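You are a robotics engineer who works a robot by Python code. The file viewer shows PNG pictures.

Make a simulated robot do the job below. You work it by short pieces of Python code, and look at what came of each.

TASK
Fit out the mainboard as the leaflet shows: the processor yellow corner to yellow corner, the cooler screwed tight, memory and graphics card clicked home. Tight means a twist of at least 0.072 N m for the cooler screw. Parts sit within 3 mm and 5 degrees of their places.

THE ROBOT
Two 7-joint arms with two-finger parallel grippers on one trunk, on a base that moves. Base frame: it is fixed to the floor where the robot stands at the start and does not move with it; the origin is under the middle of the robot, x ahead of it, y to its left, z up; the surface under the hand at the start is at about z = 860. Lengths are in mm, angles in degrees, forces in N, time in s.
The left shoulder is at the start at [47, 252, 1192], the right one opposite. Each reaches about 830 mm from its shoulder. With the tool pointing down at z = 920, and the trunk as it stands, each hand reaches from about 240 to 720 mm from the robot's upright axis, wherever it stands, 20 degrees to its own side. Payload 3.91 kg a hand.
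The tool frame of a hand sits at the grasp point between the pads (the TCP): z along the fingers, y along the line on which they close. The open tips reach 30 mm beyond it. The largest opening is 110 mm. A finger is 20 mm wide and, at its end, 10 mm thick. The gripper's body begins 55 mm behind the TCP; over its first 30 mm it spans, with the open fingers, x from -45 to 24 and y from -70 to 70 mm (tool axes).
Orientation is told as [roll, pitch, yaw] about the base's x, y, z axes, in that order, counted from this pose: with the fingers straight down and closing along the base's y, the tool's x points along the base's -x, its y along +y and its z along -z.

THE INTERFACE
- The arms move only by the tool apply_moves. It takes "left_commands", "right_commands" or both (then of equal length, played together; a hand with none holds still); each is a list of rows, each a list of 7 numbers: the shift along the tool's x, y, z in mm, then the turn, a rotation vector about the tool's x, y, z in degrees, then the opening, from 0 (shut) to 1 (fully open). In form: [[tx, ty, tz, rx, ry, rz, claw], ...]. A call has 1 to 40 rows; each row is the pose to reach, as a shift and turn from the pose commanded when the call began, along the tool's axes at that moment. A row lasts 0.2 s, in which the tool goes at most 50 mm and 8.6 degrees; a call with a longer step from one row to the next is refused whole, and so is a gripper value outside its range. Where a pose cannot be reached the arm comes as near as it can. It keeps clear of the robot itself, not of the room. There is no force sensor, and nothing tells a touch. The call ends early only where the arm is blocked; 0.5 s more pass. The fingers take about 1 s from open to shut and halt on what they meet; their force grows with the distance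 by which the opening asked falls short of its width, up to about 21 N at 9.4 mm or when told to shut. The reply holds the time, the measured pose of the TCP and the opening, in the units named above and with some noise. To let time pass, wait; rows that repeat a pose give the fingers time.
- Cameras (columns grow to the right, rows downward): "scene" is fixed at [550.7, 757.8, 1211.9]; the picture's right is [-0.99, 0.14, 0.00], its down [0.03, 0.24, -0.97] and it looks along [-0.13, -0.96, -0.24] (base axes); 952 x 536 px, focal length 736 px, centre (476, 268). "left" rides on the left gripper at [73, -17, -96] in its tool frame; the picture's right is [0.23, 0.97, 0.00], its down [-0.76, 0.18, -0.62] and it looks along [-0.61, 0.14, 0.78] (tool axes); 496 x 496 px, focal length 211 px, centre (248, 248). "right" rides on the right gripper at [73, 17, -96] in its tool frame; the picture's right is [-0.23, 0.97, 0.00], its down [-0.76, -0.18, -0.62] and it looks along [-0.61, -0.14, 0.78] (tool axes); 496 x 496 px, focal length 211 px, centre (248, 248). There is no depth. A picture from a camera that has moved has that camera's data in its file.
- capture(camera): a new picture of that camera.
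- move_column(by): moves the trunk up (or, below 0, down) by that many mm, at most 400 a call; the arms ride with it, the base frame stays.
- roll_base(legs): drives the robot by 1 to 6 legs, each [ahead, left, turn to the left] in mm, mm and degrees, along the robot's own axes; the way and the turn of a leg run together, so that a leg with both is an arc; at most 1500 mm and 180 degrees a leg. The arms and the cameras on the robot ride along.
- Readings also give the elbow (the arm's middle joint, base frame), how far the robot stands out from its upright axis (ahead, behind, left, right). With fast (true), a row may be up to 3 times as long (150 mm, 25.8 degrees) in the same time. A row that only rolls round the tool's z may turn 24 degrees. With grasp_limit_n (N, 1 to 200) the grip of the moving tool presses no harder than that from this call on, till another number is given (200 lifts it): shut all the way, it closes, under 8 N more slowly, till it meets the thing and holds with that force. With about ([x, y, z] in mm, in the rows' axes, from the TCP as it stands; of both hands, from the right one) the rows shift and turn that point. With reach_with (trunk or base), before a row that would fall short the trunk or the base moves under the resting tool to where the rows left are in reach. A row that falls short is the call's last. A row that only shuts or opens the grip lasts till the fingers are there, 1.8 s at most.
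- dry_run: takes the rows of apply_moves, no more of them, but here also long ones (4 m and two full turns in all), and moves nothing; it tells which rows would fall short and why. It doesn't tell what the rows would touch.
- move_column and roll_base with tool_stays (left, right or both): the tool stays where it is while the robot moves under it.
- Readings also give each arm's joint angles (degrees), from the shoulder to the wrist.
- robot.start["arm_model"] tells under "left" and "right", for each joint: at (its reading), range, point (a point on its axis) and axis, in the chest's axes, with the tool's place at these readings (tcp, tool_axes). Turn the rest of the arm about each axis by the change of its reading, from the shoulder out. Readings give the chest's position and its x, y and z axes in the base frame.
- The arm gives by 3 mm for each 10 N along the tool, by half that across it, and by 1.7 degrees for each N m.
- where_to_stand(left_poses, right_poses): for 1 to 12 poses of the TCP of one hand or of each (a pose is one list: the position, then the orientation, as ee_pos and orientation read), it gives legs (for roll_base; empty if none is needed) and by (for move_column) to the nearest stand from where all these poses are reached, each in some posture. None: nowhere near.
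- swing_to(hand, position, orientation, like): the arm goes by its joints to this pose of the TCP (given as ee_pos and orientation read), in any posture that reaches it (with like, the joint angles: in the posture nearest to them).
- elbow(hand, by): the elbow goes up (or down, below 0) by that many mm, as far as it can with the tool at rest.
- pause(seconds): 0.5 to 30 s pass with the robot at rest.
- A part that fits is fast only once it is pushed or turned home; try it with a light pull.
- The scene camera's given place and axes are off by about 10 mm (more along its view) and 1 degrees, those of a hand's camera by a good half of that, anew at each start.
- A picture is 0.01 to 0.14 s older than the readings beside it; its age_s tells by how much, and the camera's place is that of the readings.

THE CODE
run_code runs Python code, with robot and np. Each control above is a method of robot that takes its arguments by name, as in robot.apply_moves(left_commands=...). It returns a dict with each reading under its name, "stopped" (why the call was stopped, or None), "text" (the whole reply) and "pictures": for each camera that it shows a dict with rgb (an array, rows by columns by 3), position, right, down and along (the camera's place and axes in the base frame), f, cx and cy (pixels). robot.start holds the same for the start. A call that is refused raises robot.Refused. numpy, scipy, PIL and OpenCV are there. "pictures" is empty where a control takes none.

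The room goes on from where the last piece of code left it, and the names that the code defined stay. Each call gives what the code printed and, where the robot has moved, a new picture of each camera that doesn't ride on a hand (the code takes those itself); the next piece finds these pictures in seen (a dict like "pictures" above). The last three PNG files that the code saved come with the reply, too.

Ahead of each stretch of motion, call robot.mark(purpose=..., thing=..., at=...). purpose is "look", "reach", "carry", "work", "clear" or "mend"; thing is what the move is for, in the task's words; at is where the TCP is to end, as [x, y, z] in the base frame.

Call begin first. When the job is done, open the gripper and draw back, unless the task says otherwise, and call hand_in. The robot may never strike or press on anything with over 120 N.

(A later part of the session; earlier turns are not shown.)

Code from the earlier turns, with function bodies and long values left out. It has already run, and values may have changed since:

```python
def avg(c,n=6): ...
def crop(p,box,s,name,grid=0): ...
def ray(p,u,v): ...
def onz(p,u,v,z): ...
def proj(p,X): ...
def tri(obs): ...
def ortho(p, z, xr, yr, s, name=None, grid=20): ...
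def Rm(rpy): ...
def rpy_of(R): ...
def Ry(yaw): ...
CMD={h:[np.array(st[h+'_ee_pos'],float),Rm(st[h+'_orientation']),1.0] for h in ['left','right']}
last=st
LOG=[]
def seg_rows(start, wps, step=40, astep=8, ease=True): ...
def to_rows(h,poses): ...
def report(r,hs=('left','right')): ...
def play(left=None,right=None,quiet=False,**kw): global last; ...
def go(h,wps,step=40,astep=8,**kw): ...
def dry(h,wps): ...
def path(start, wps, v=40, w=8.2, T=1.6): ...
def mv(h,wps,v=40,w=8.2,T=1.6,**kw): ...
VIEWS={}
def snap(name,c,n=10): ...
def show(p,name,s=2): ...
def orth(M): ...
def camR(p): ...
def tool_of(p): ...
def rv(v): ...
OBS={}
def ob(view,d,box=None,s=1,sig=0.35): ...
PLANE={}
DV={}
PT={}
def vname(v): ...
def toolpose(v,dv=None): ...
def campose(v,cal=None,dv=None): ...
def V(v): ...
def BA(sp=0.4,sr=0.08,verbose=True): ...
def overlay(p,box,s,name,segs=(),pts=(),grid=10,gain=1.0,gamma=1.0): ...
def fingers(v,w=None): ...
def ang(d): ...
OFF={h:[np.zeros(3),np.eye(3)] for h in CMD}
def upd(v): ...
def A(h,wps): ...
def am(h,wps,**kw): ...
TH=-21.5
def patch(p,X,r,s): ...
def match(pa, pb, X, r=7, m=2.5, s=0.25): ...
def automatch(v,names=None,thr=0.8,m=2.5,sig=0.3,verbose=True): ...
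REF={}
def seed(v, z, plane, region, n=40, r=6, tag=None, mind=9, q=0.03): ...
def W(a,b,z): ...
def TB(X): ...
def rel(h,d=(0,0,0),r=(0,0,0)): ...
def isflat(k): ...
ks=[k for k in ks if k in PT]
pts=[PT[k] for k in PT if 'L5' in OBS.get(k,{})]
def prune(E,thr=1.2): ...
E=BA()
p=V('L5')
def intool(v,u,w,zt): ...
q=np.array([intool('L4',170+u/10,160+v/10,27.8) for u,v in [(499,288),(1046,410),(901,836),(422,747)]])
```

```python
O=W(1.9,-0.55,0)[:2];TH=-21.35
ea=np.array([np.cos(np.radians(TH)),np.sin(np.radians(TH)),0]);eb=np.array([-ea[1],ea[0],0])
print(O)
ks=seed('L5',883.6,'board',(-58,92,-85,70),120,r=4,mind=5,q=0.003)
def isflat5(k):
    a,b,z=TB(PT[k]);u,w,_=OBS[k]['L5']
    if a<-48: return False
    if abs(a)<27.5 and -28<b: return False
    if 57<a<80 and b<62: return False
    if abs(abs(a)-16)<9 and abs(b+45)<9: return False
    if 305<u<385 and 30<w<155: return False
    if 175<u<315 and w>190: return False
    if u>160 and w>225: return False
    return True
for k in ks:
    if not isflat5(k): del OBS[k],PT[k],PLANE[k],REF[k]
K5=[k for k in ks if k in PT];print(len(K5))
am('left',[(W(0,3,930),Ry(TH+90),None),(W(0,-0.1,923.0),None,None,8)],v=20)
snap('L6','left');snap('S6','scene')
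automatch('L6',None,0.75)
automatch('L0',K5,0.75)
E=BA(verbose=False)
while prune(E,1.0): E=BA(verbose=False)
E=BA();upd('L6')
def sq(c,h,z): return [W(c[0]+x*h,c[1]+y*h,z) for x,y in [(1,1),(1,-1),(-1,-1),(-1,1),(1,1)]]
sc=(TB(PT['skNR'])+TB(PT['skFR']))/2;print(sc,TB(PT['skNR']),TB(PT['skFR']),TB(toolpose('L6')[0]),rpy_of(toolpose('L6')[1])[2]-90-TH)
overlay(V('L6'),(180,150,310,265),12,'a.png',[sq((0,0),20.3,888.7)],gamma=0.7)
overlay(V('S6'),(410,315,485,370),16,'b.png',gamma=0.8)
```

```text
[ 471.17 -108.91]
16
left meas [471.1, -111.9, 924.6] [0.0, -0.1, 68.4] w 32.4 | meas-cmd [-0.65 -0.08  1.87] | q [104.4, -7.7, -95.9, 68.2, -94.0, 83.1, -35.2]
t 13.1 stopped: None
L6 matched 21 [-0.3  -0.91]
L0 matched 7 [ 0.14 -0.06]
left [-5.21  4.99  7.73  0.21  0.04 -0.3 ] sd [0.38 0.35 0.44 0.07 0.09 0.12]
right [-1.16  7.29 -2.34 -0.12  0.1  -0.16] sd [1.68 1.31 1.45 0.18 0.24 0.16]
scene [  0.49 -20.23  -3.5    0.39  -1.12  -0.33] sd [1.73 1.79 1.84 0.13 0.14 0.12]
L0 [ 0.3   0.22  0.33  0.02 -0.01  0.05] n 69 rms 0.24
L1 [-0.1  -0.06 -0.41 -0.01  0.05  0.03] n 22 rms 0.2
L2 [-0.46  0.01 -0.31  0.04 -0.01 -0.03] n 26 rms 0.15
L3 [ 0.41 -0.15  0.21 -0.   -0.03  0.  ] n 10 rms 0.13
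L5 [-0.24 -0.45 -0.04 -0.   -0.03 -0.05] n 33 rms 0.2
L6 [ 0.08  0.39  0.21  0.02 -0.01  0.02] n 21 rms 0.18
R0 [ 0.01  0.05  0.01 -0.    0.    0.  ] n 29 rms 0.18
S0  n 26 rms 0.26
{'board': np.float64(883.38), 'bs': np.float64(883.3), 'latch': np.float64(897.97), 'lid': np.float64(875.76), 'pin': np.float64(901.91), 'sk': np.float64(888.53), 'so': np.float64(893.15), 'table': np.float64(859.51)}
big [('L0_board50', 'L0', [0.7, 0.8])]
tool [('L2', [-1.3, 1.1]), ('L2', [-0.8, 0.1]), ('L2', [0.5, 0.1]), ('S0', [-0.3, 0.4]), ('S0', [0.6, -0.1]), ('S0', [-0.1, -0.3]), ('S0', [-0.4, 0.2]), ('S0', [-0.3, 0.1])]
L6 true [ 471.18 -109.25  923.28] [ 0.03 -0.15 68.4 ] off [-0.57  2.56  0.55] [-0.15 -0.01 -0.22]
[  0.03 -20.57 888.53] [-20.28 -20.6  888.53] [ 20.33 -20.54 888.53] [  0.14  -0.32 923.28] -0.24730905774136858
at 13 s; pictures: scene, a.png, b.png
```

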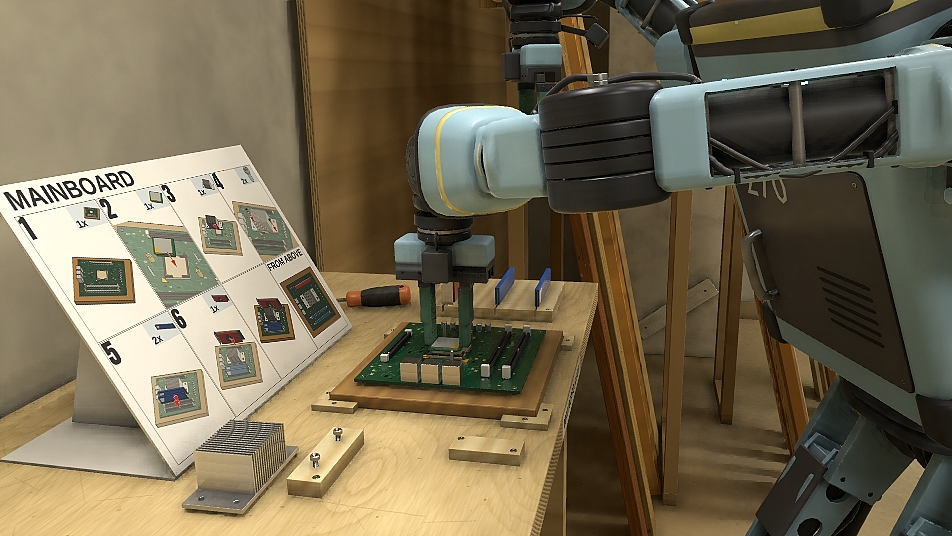

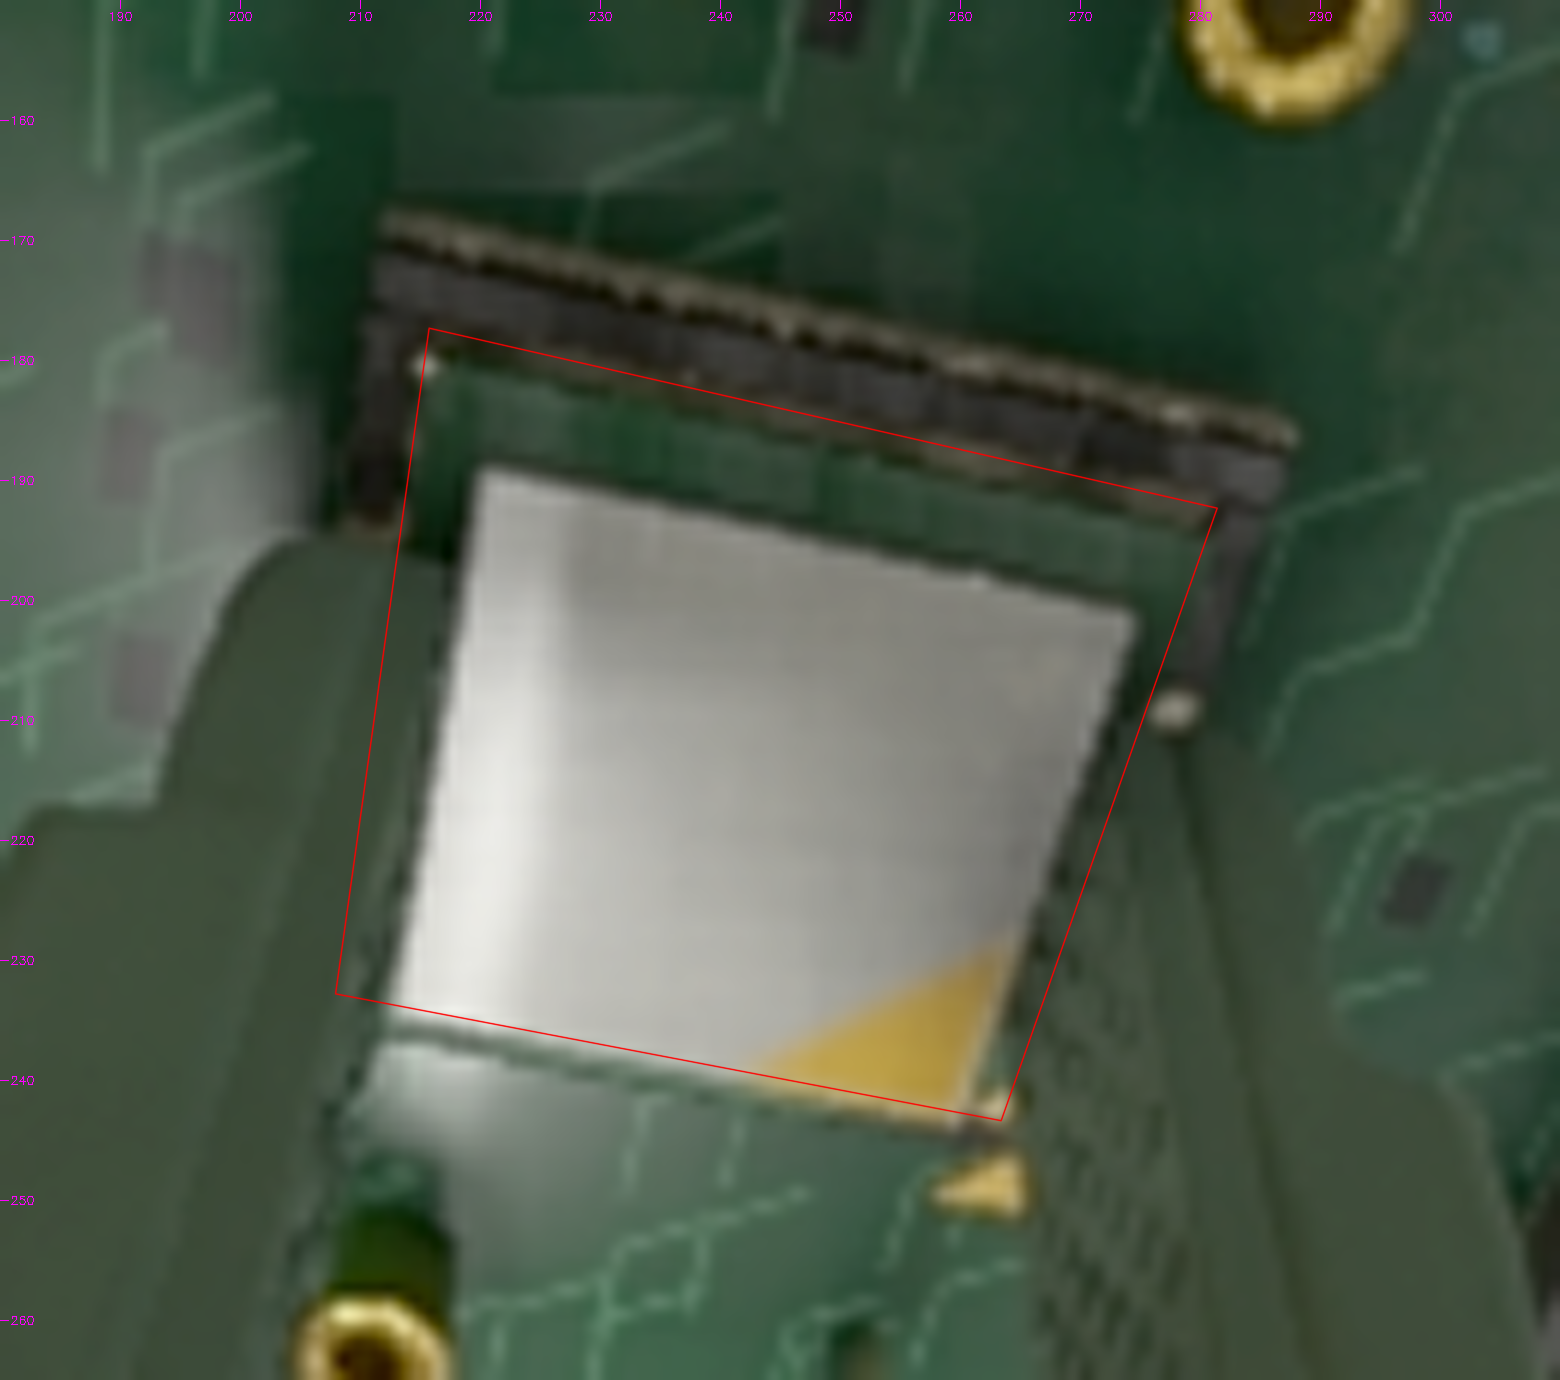

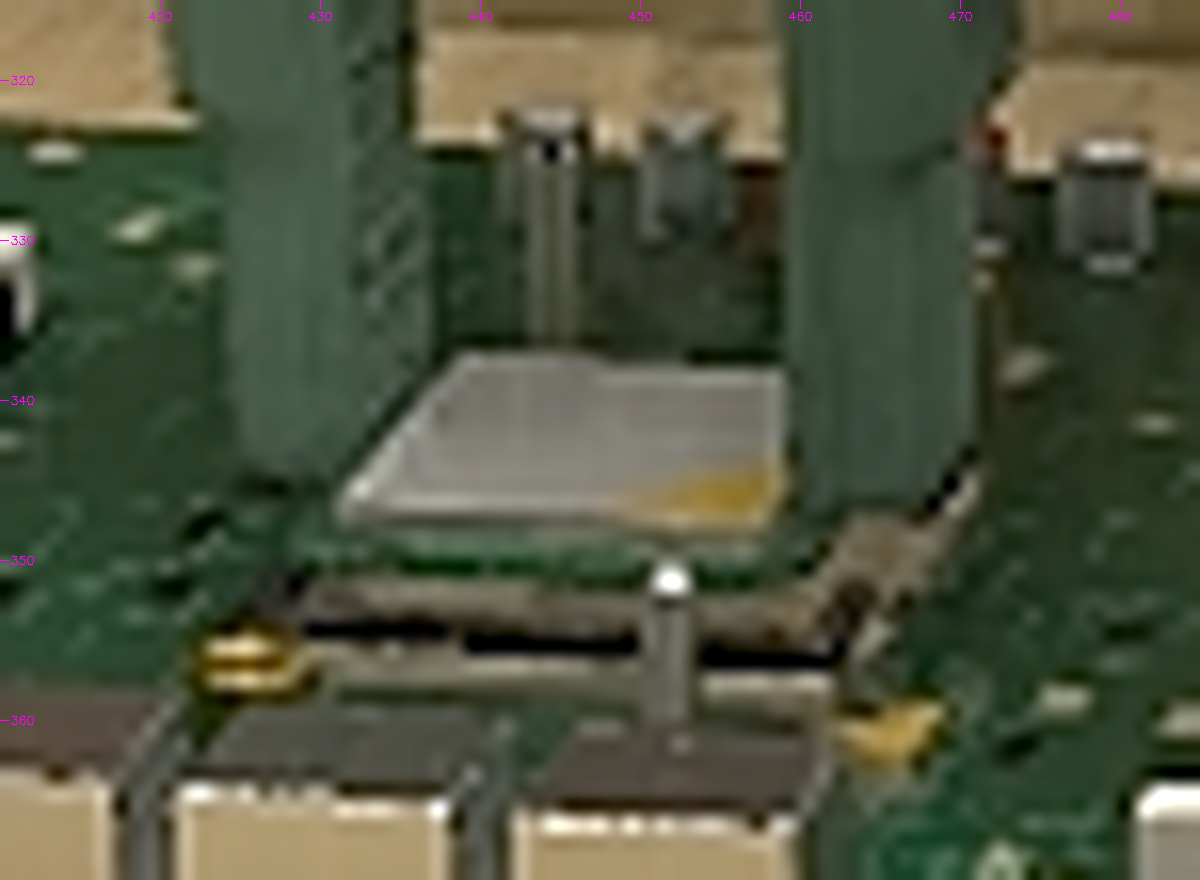

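```python
def reg(v,thr=0.75,m=2.5,verbose=False):
    automatch(v,None,thr,m)
    E=BA(verbose=False)
    while prune(E,1.0): E=BA(verbose=False)
    if verbose: BA()
    e=np.array([x for (k,w),x in E.items() if w==v]); print(v,'n',len(e),'rms',np.sqrt((e**2).mean()).round(2) if len(e) else None,'dv',DV.get(v))
    upd(v);t,R=toolpose(v);print('  table',TB(t),'yaw-TH',round(rpy_of(R)[2]-TH,2))
am('left',[(W(-0.05,-0.15,921.5),Ry(TH+90.05),None),(W(-0.05,-0.15,918.3),None,None)],v=2.5,T=1)
snap('L7','left');snap('S7','scene');reg('L7')
overlay(V('L7'),(180,150,310,265),12,'a.png',gamma=0.7)
overlay(V('S7'),(410,315,485,370),16,'b.png',gamma=0.8)
```

```text
left meas [471.2, -111.3, 919.8] [0.0, -0.2, 68.9] w 32.4 | meas-cmd [-0.43  0.29  2.05] | q [103.9, -7.8, -96.2, 67.9, -94.3, 82.8, -34.8]
t 13.9 stopped: None
L7 matched 20 [-0.1  -0.73]
L7 n 20 rms 0.16 dv [ 0.03  0.51 -0.1   0.01  0.    0.04]
L7 true [ 470.92 -109.63  919.  ] [-0.   -0.16 68.89] off [-0.71  1.96  1.25] [-0.   -0.07 -0.03]
  table [  0.04  -0.76 919.  ] yaw-TH 90.24
at 14 s; pictures: scene, a.png, b.png
```

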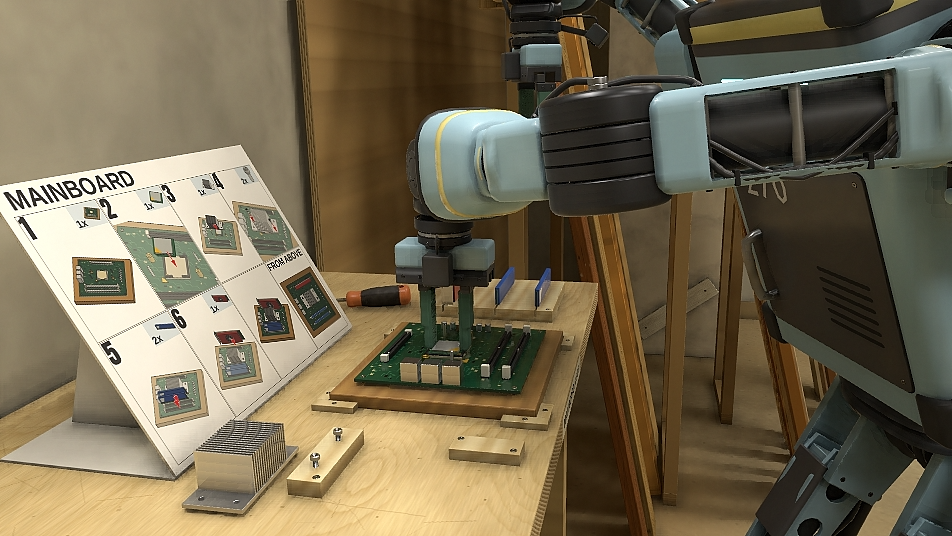

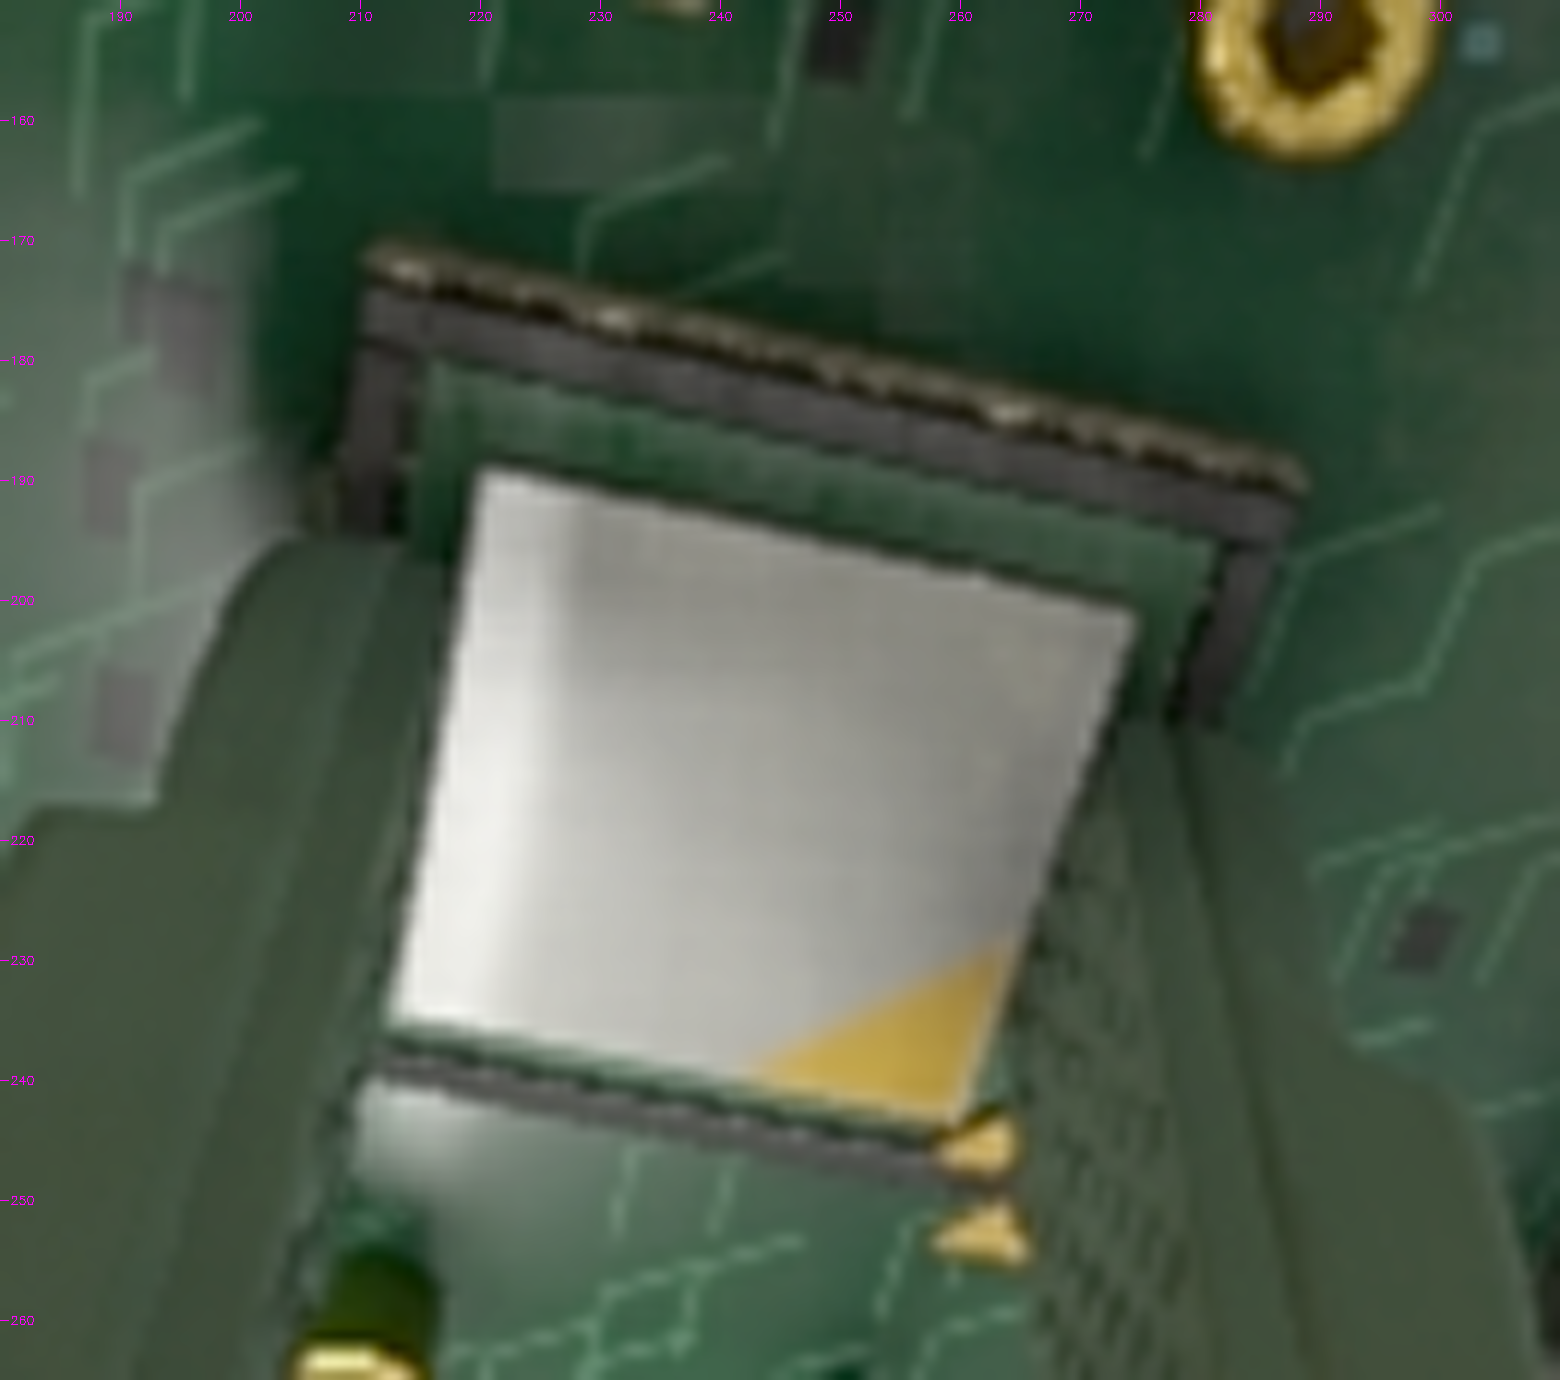

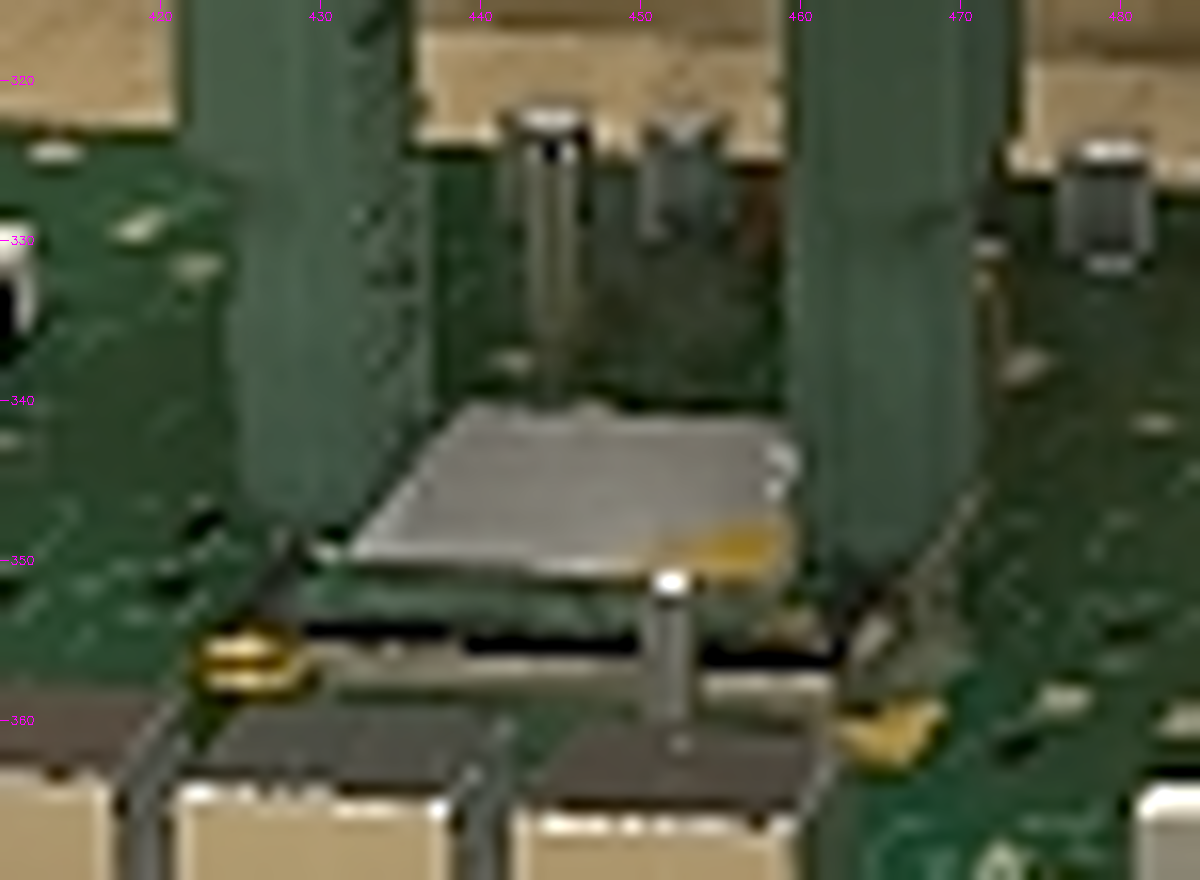

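```python
S=V('S0');p1=V('L1');p0=V('L0')
bl=onz(S,176.5,478,860);br=onz(S,352,327,860);print('leaflet bottom',TB(bl),TB(br),TB(onz(p0,38.5,189.5,862)))
o,d=ray(S,241,145);k=((br-o)@eb)/(d@eb);print('top right',TB(o+k*d))
# cooler
def T3(*o): 
    X,e=tri(o);return TB(X),e
print('fin top near,-b',T3((p1,34.5,163.5),(S,170+454/4,400+95/4)))
print('fin top near,+b',T3((p1,44.3,215.3),(S,170+330/4,400+222/4),(p0,20+1226/5,1372/5)))
print('plate top near,-b',T3((p1,59,130.7),(S,170+515/4,400+186/4),(p0,20+1068/5,1235/5)))
print('plate top near,+b',T3((p1,69,215.8),(S,170+292/4,400+440/4),(p0,20+1272/5,1332/5)))
print('hole near,+b',T3((p1,58.8,208),(S,170+264/4,400+406/4),(p0,20+1237/5,1348/5)))
for z in [865,866,867]:
    print(z,'holes',TB(onz(p1,45.6,135.5,z)),TB(onz(p1,9.3,121.7,z)),TB(onz(S,170+125/4,400+393/4,z)),TB(onz(S,170+264/4,400+406/4,z)),'far corner',TB(onz(S,170+49/4,400+417/4,z)))
print('fin top far,+b',TB(onz(S,170+100/4,400+206/4,897)))
print('screw1',T3((p1,90.3,149.5),(S,170+671/4,400+120/4),(p0,241.9,237.8)))
print('screw2',T3((p1,90.5,192.5),(S,170+580/4,400+222/4),(p0,262.6,249.6)))
crop(S,(300,410,360,485),16,'a.png',10)
crop(S,(175,415,305,520),10,'b.png',10)
```

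```text
leaflet bottom [176.49 295.62 860.  ] [ 181.42 -129.35  860.  ] [ 178.98 -120.76  862.  ]
top right [ 332.22 -129.35 1122.26]
fin top near,-b (array([ 88.49, 252.22, 901.31]), [array([0., 0.]), array([-0., -0.])])
fin top near,+b (array([ 86.51, 311.78, 901.67]), [array([ 0. , -1.4]), array([-0.2, -0.6]), array([0.7, 0.2])])
plate top near,-b (array([ 88.02, 228.56, 865.67]), [array([0.2, 0.9]), array([-0.1,  0. ]), array([-0.4, -0.2])])
plate top near,+b (array([ 84.32, 336.87, 864.64]), [array([0.8, 0. ]), array([0.3, 0.3]), array([-0.2,  0.4])])
hole near,+b (array([ 96.62, 328.17, 866.5 ]), [array([-1.1, -0.4]), array([-0.6, -0.6]), array([ 0.5, -0.6])])
865 holes [101.7  239.05 865.  ] [133.61 240.13 865.  ] [129.18 328.22 865.  ] [ 97.07 326.74 865.  ] far corner [139.71 339.69 865.  ]
866 holes [100.99 238.52 866.  ] [132.77 239.59 866.  ] [128.13 329.65 866.  ] [ 96.11 328.17 866.  ] far corner [138.62 341.08 866.  ]
867 holes [100.27 237.98 867.  ] [131.93 239.05 867.  ] [127.07 331.07 867.  ] [ 95.15 329.6  867.  ] far corner [137.54 342.48 867.  ]
fin top far,+b [144.16 308.51 897.  ]
screw1 (array([ 47.74, 223.81, 884.57]), [array([0.9, 0. ]), array([0.3, 0.2]), array([-0.2,  0.5])])
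screw2 (array([ 47.75, 274.  , 884.7 ]), [array([0.6, 0.2]), array([0.2, 0.2]), array([-0.2,  0.3])])
at 14 s; pictures: a.png, b.png
```

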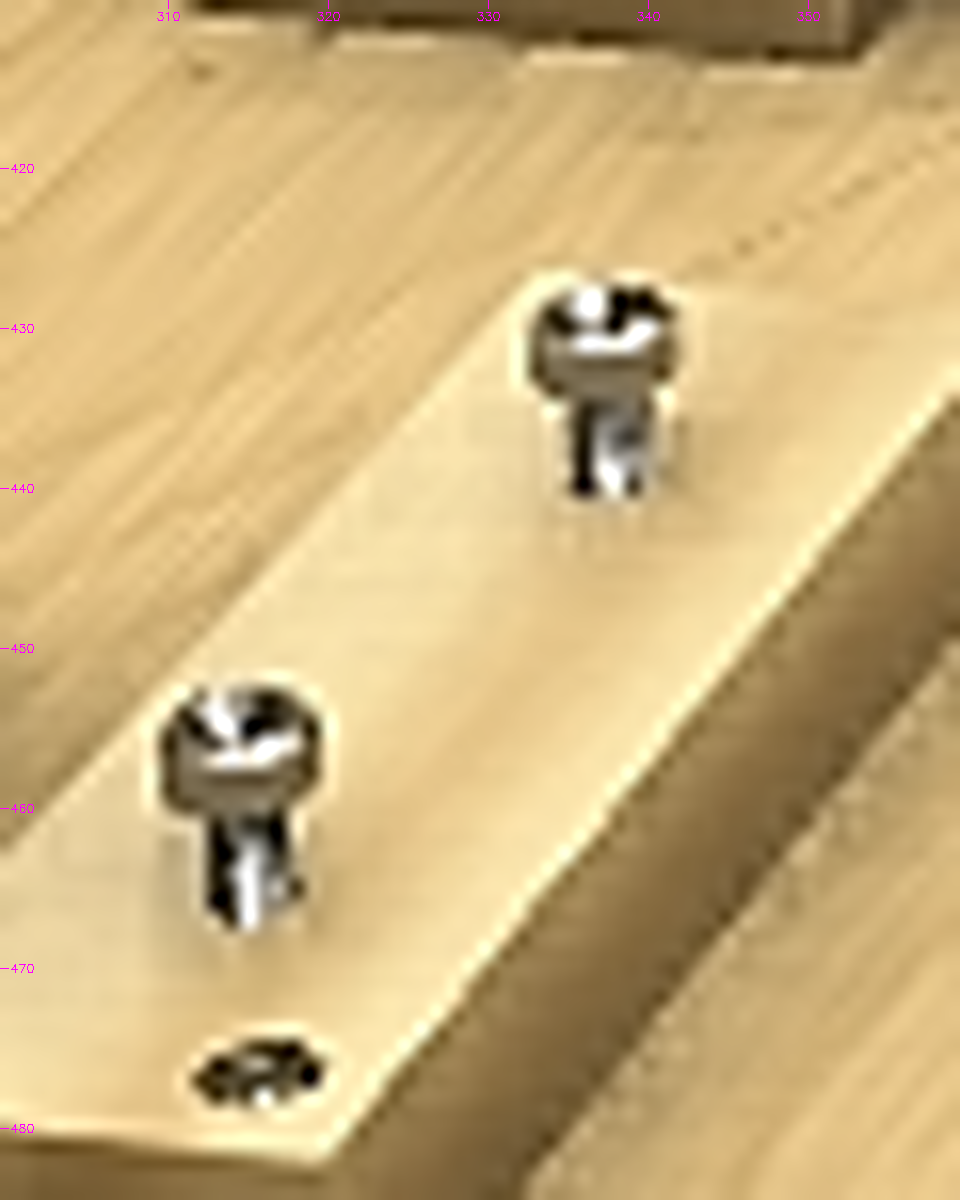

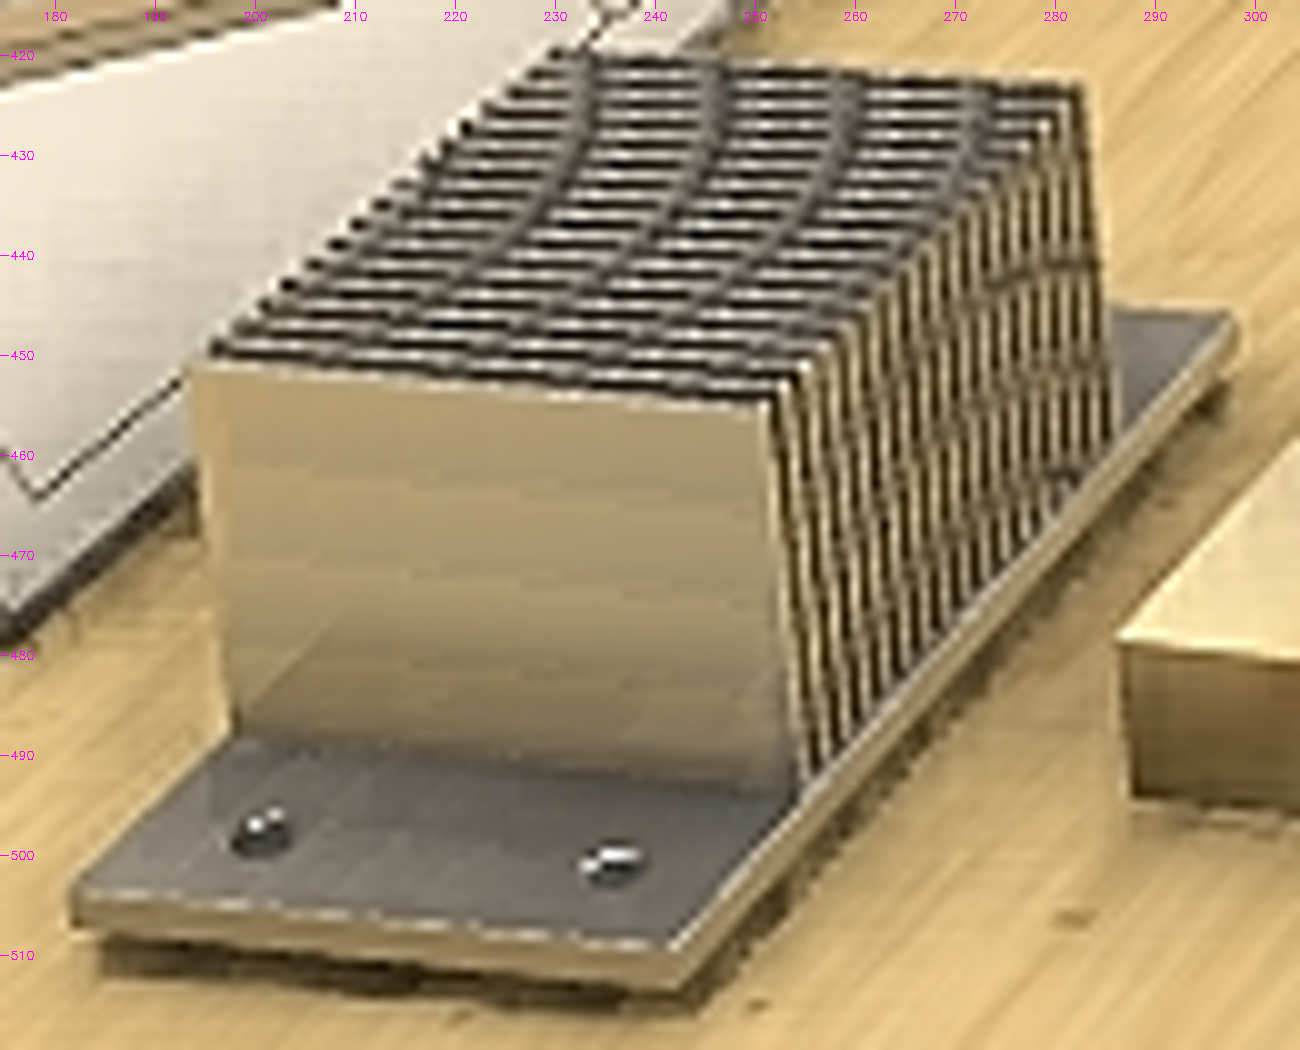

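```python
p=CMD['left'][0].copy();R=CMD['left'][1]
robot.mark(purpose='clear',thing='processor',at=W(0,0,950).tolist())
play(left=[(p,R,40/110)]+path([p,R,40/110],[(p+[0,0,32],None,46/110)],v=20),quiet=True)
snap('L8','left');snap('S8','scene')
OFF['left'][0]=np.array([-0.65,2.5,0.6])
robot.mark(purpose='reach',thing='cooler',at=W(113.5,282.5,910).tolist())
am('left',[(W(15,40,972),None,None),(W(105,255,972),Ry(TH+92),72/110),(W(113.5,280,948),None,None,25)])
show(snap('L9','left'),'a.png');snap('S9','scene')
overlay(V('L8'),(180,130,310,260),10,'b.png',gamma=0.7)
overlay(V('S9'),(410,315,485,370),16,'c.png',gamma=0.8)
```

```text
left meas [668.5, 99.8, 958.7] [0.2, 0.2, 70.4] w 71.6 | meas-cmd [-10.97  -8.26  11.3 ] | q [107.4, -7.8, -96.7, 12.5, -84.4, 85.7, -89.4]
t 17.9 stopped: None
at 18 s; pictures: scene, a.png, b.png, c.png
```

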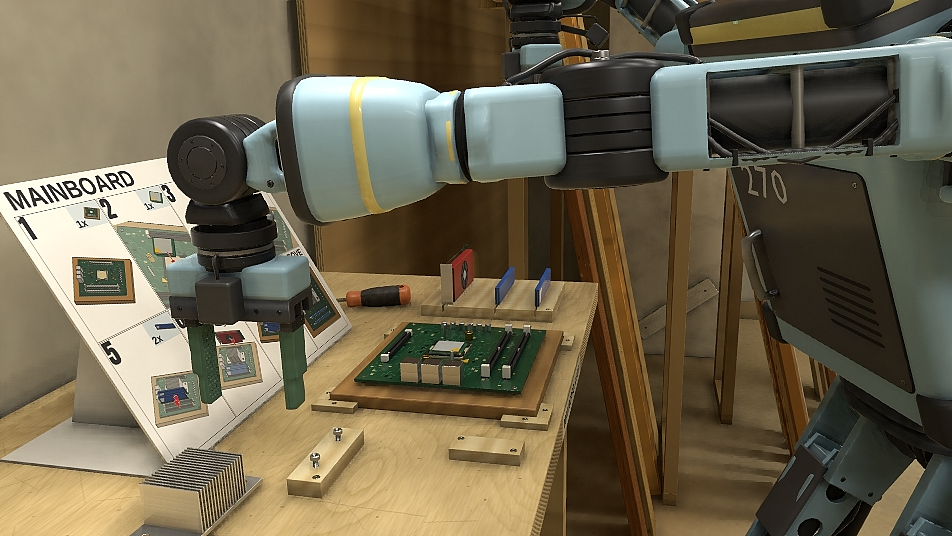

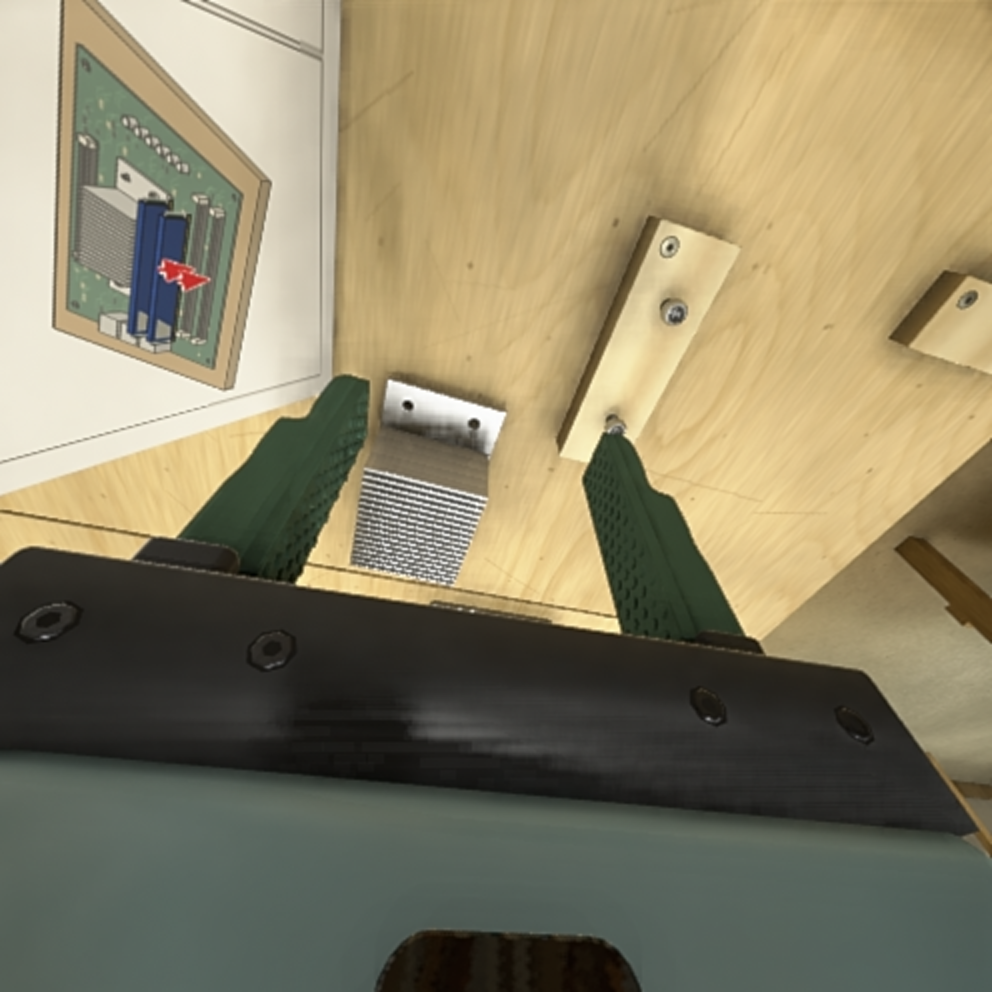

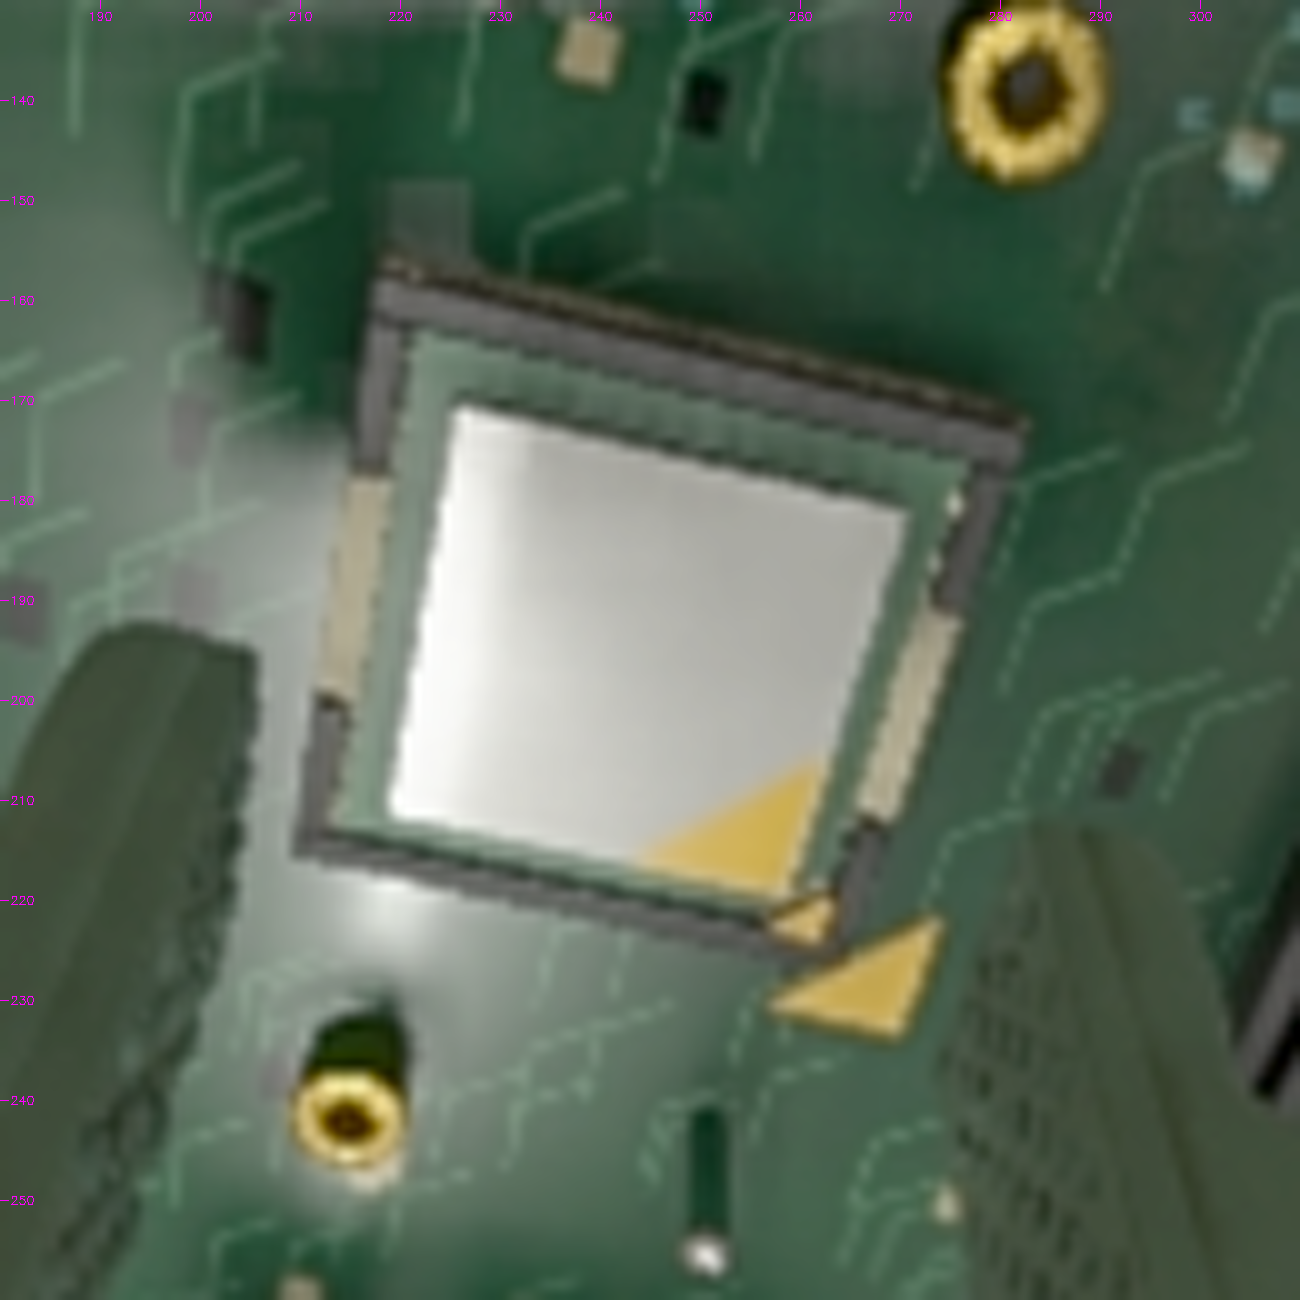

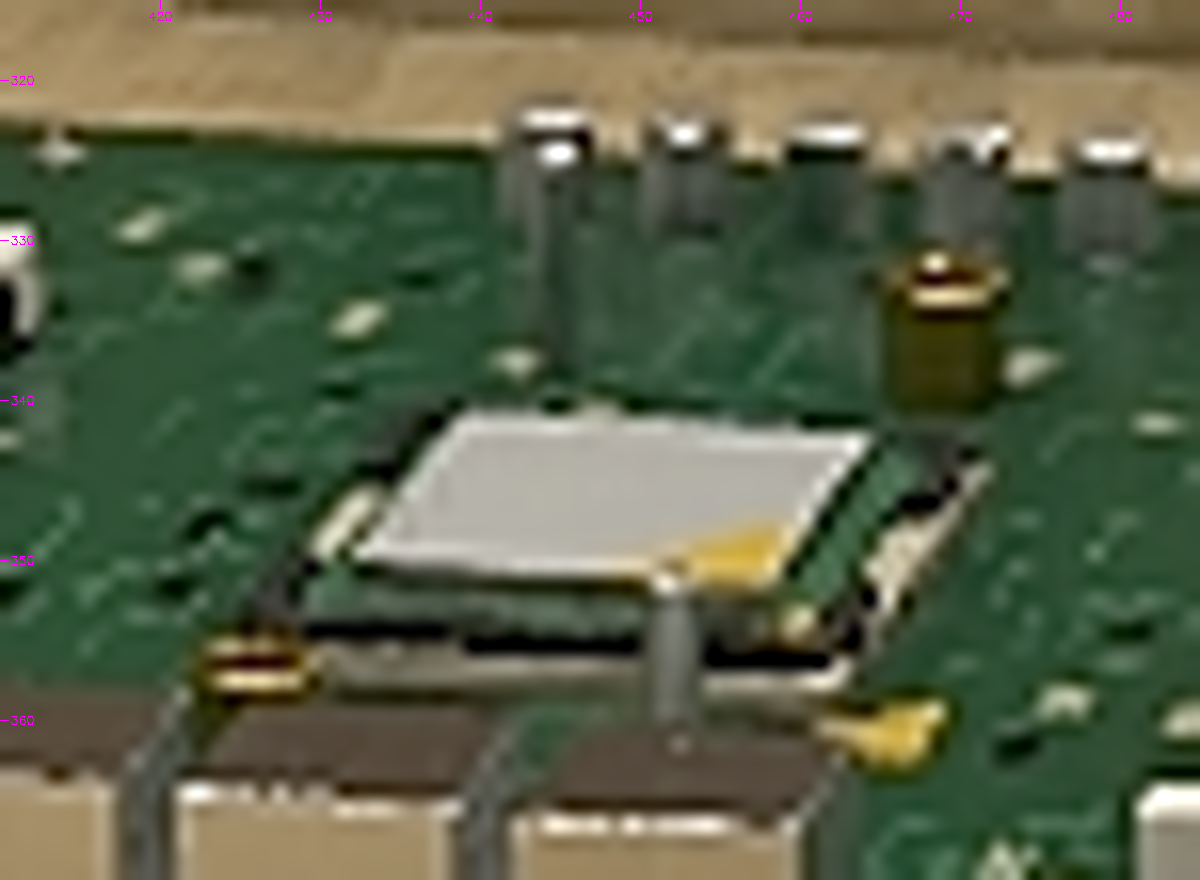

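```python
print(last['text'])
print(LOG[-2][2]['text'])
crop(VIEWS['S8'],(100,380,400,536),4,'a.png',20)
crop(VIEWS['S9'],(100,380,400,536),4,'b.png',20)
p=V('L9');print(toolpose('L9')[0],TB(toolpose('L9')[0]))
overlay(p,(160,175,320,305),9,'c.png',gamma=0.9)
for u,v in [(203.5,202.5),(236.8,211.7)]: print(TB(onz(p,u,v,865)))
print(TB(onz(p,337,155.5,884.6)))
```

```text
t: 17.9
left_ee_pos: [668.5, 99.8, 958.7]
left_orientation: [0.2, 0.2, 70.4]
left_gripper_width: 71.6
left_joint angles: [107.4, -7.8, -96.7, 12.5, -84.4, 85.7, -89.4]
left_elbow: [371.5, 176.6, 1171.7]
left hand out of reach, approached as far as the arm can: row 9 (row 9: the arm is stretched; short by 9.0 mm and 0.0 degrees)
right_ee_pos: [323.0, -287.2, 1146.3]
right_orientation: [0.0, 0.0, 0.1]
right_gripper_width: 110.0
right_joint angles: [4.2, 122.7, 36.2, 132.6, 123.8, -80.2, 54.8]
right_elbow: [127.8, -522.3, 1373.5]
left joints allow a turn about the tool's z of: [80.0, -260.0]
trunk travel left (down, up): [-450.0, 64.0]
robot x, y, heading: [0.1, 1.1, -0.2]
stands out: [731.0, 280.0, 314.0, 600.0]
chest position: [29.0, -0.6, 1199.0]
chest axes: [[0.9357, 0.0, -0.3528], [0.0, 1.0, -0.0001], [0.3528, 0.0001, 0.9357]]
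t: 15.7
left_ee_pos: [471.4, -110.4, 951.6]
left_orientation: [0.0, -0.2, 68.9]
left_gripper_width: 46.4
left_joint angles: [106.7, -7.3, -94.1, 69.3, -92.4, 85.3, -34.2]
left_elbow: [371.4, 182.4, 1169.3]
right_ee_pos: [323.2, -287.3, 1146.0]
right_orientation: [0.0, 0.0, 0.1]
right_gripper_width: 110.0
right_joint angles: [4.1, 122.7, 36.1, 132.7, 123.7, -80.2, 54.8]
right_elbow: [127.8, -522.3, 1373.5]
left joints allow a turn about the tool's z of: [130.0, -210.0]
trunk travel left (down, up): [-450.0, 64.0]
robot x, y, heading: [0.1, 1.1, -0.2]
stands out: [532.0, 280.0, 314.0, 600.0]
chest position: [29.2, -0.7, 1199.1]
chest axes: [[0.9357, 0.0, -0.3527], [0.0, 1.0, 0.0], [0.3527, 0.0, 0.9357]]
[668.14 100.5  958.93] [107.22 266.75 958.93]
[138.26 297.03 865.  ]
[105.74 298.3  865.  ]
[ 47.3  223.62 884.6 ]
at 18 s; pictures: a.png, b.png, c.png
```

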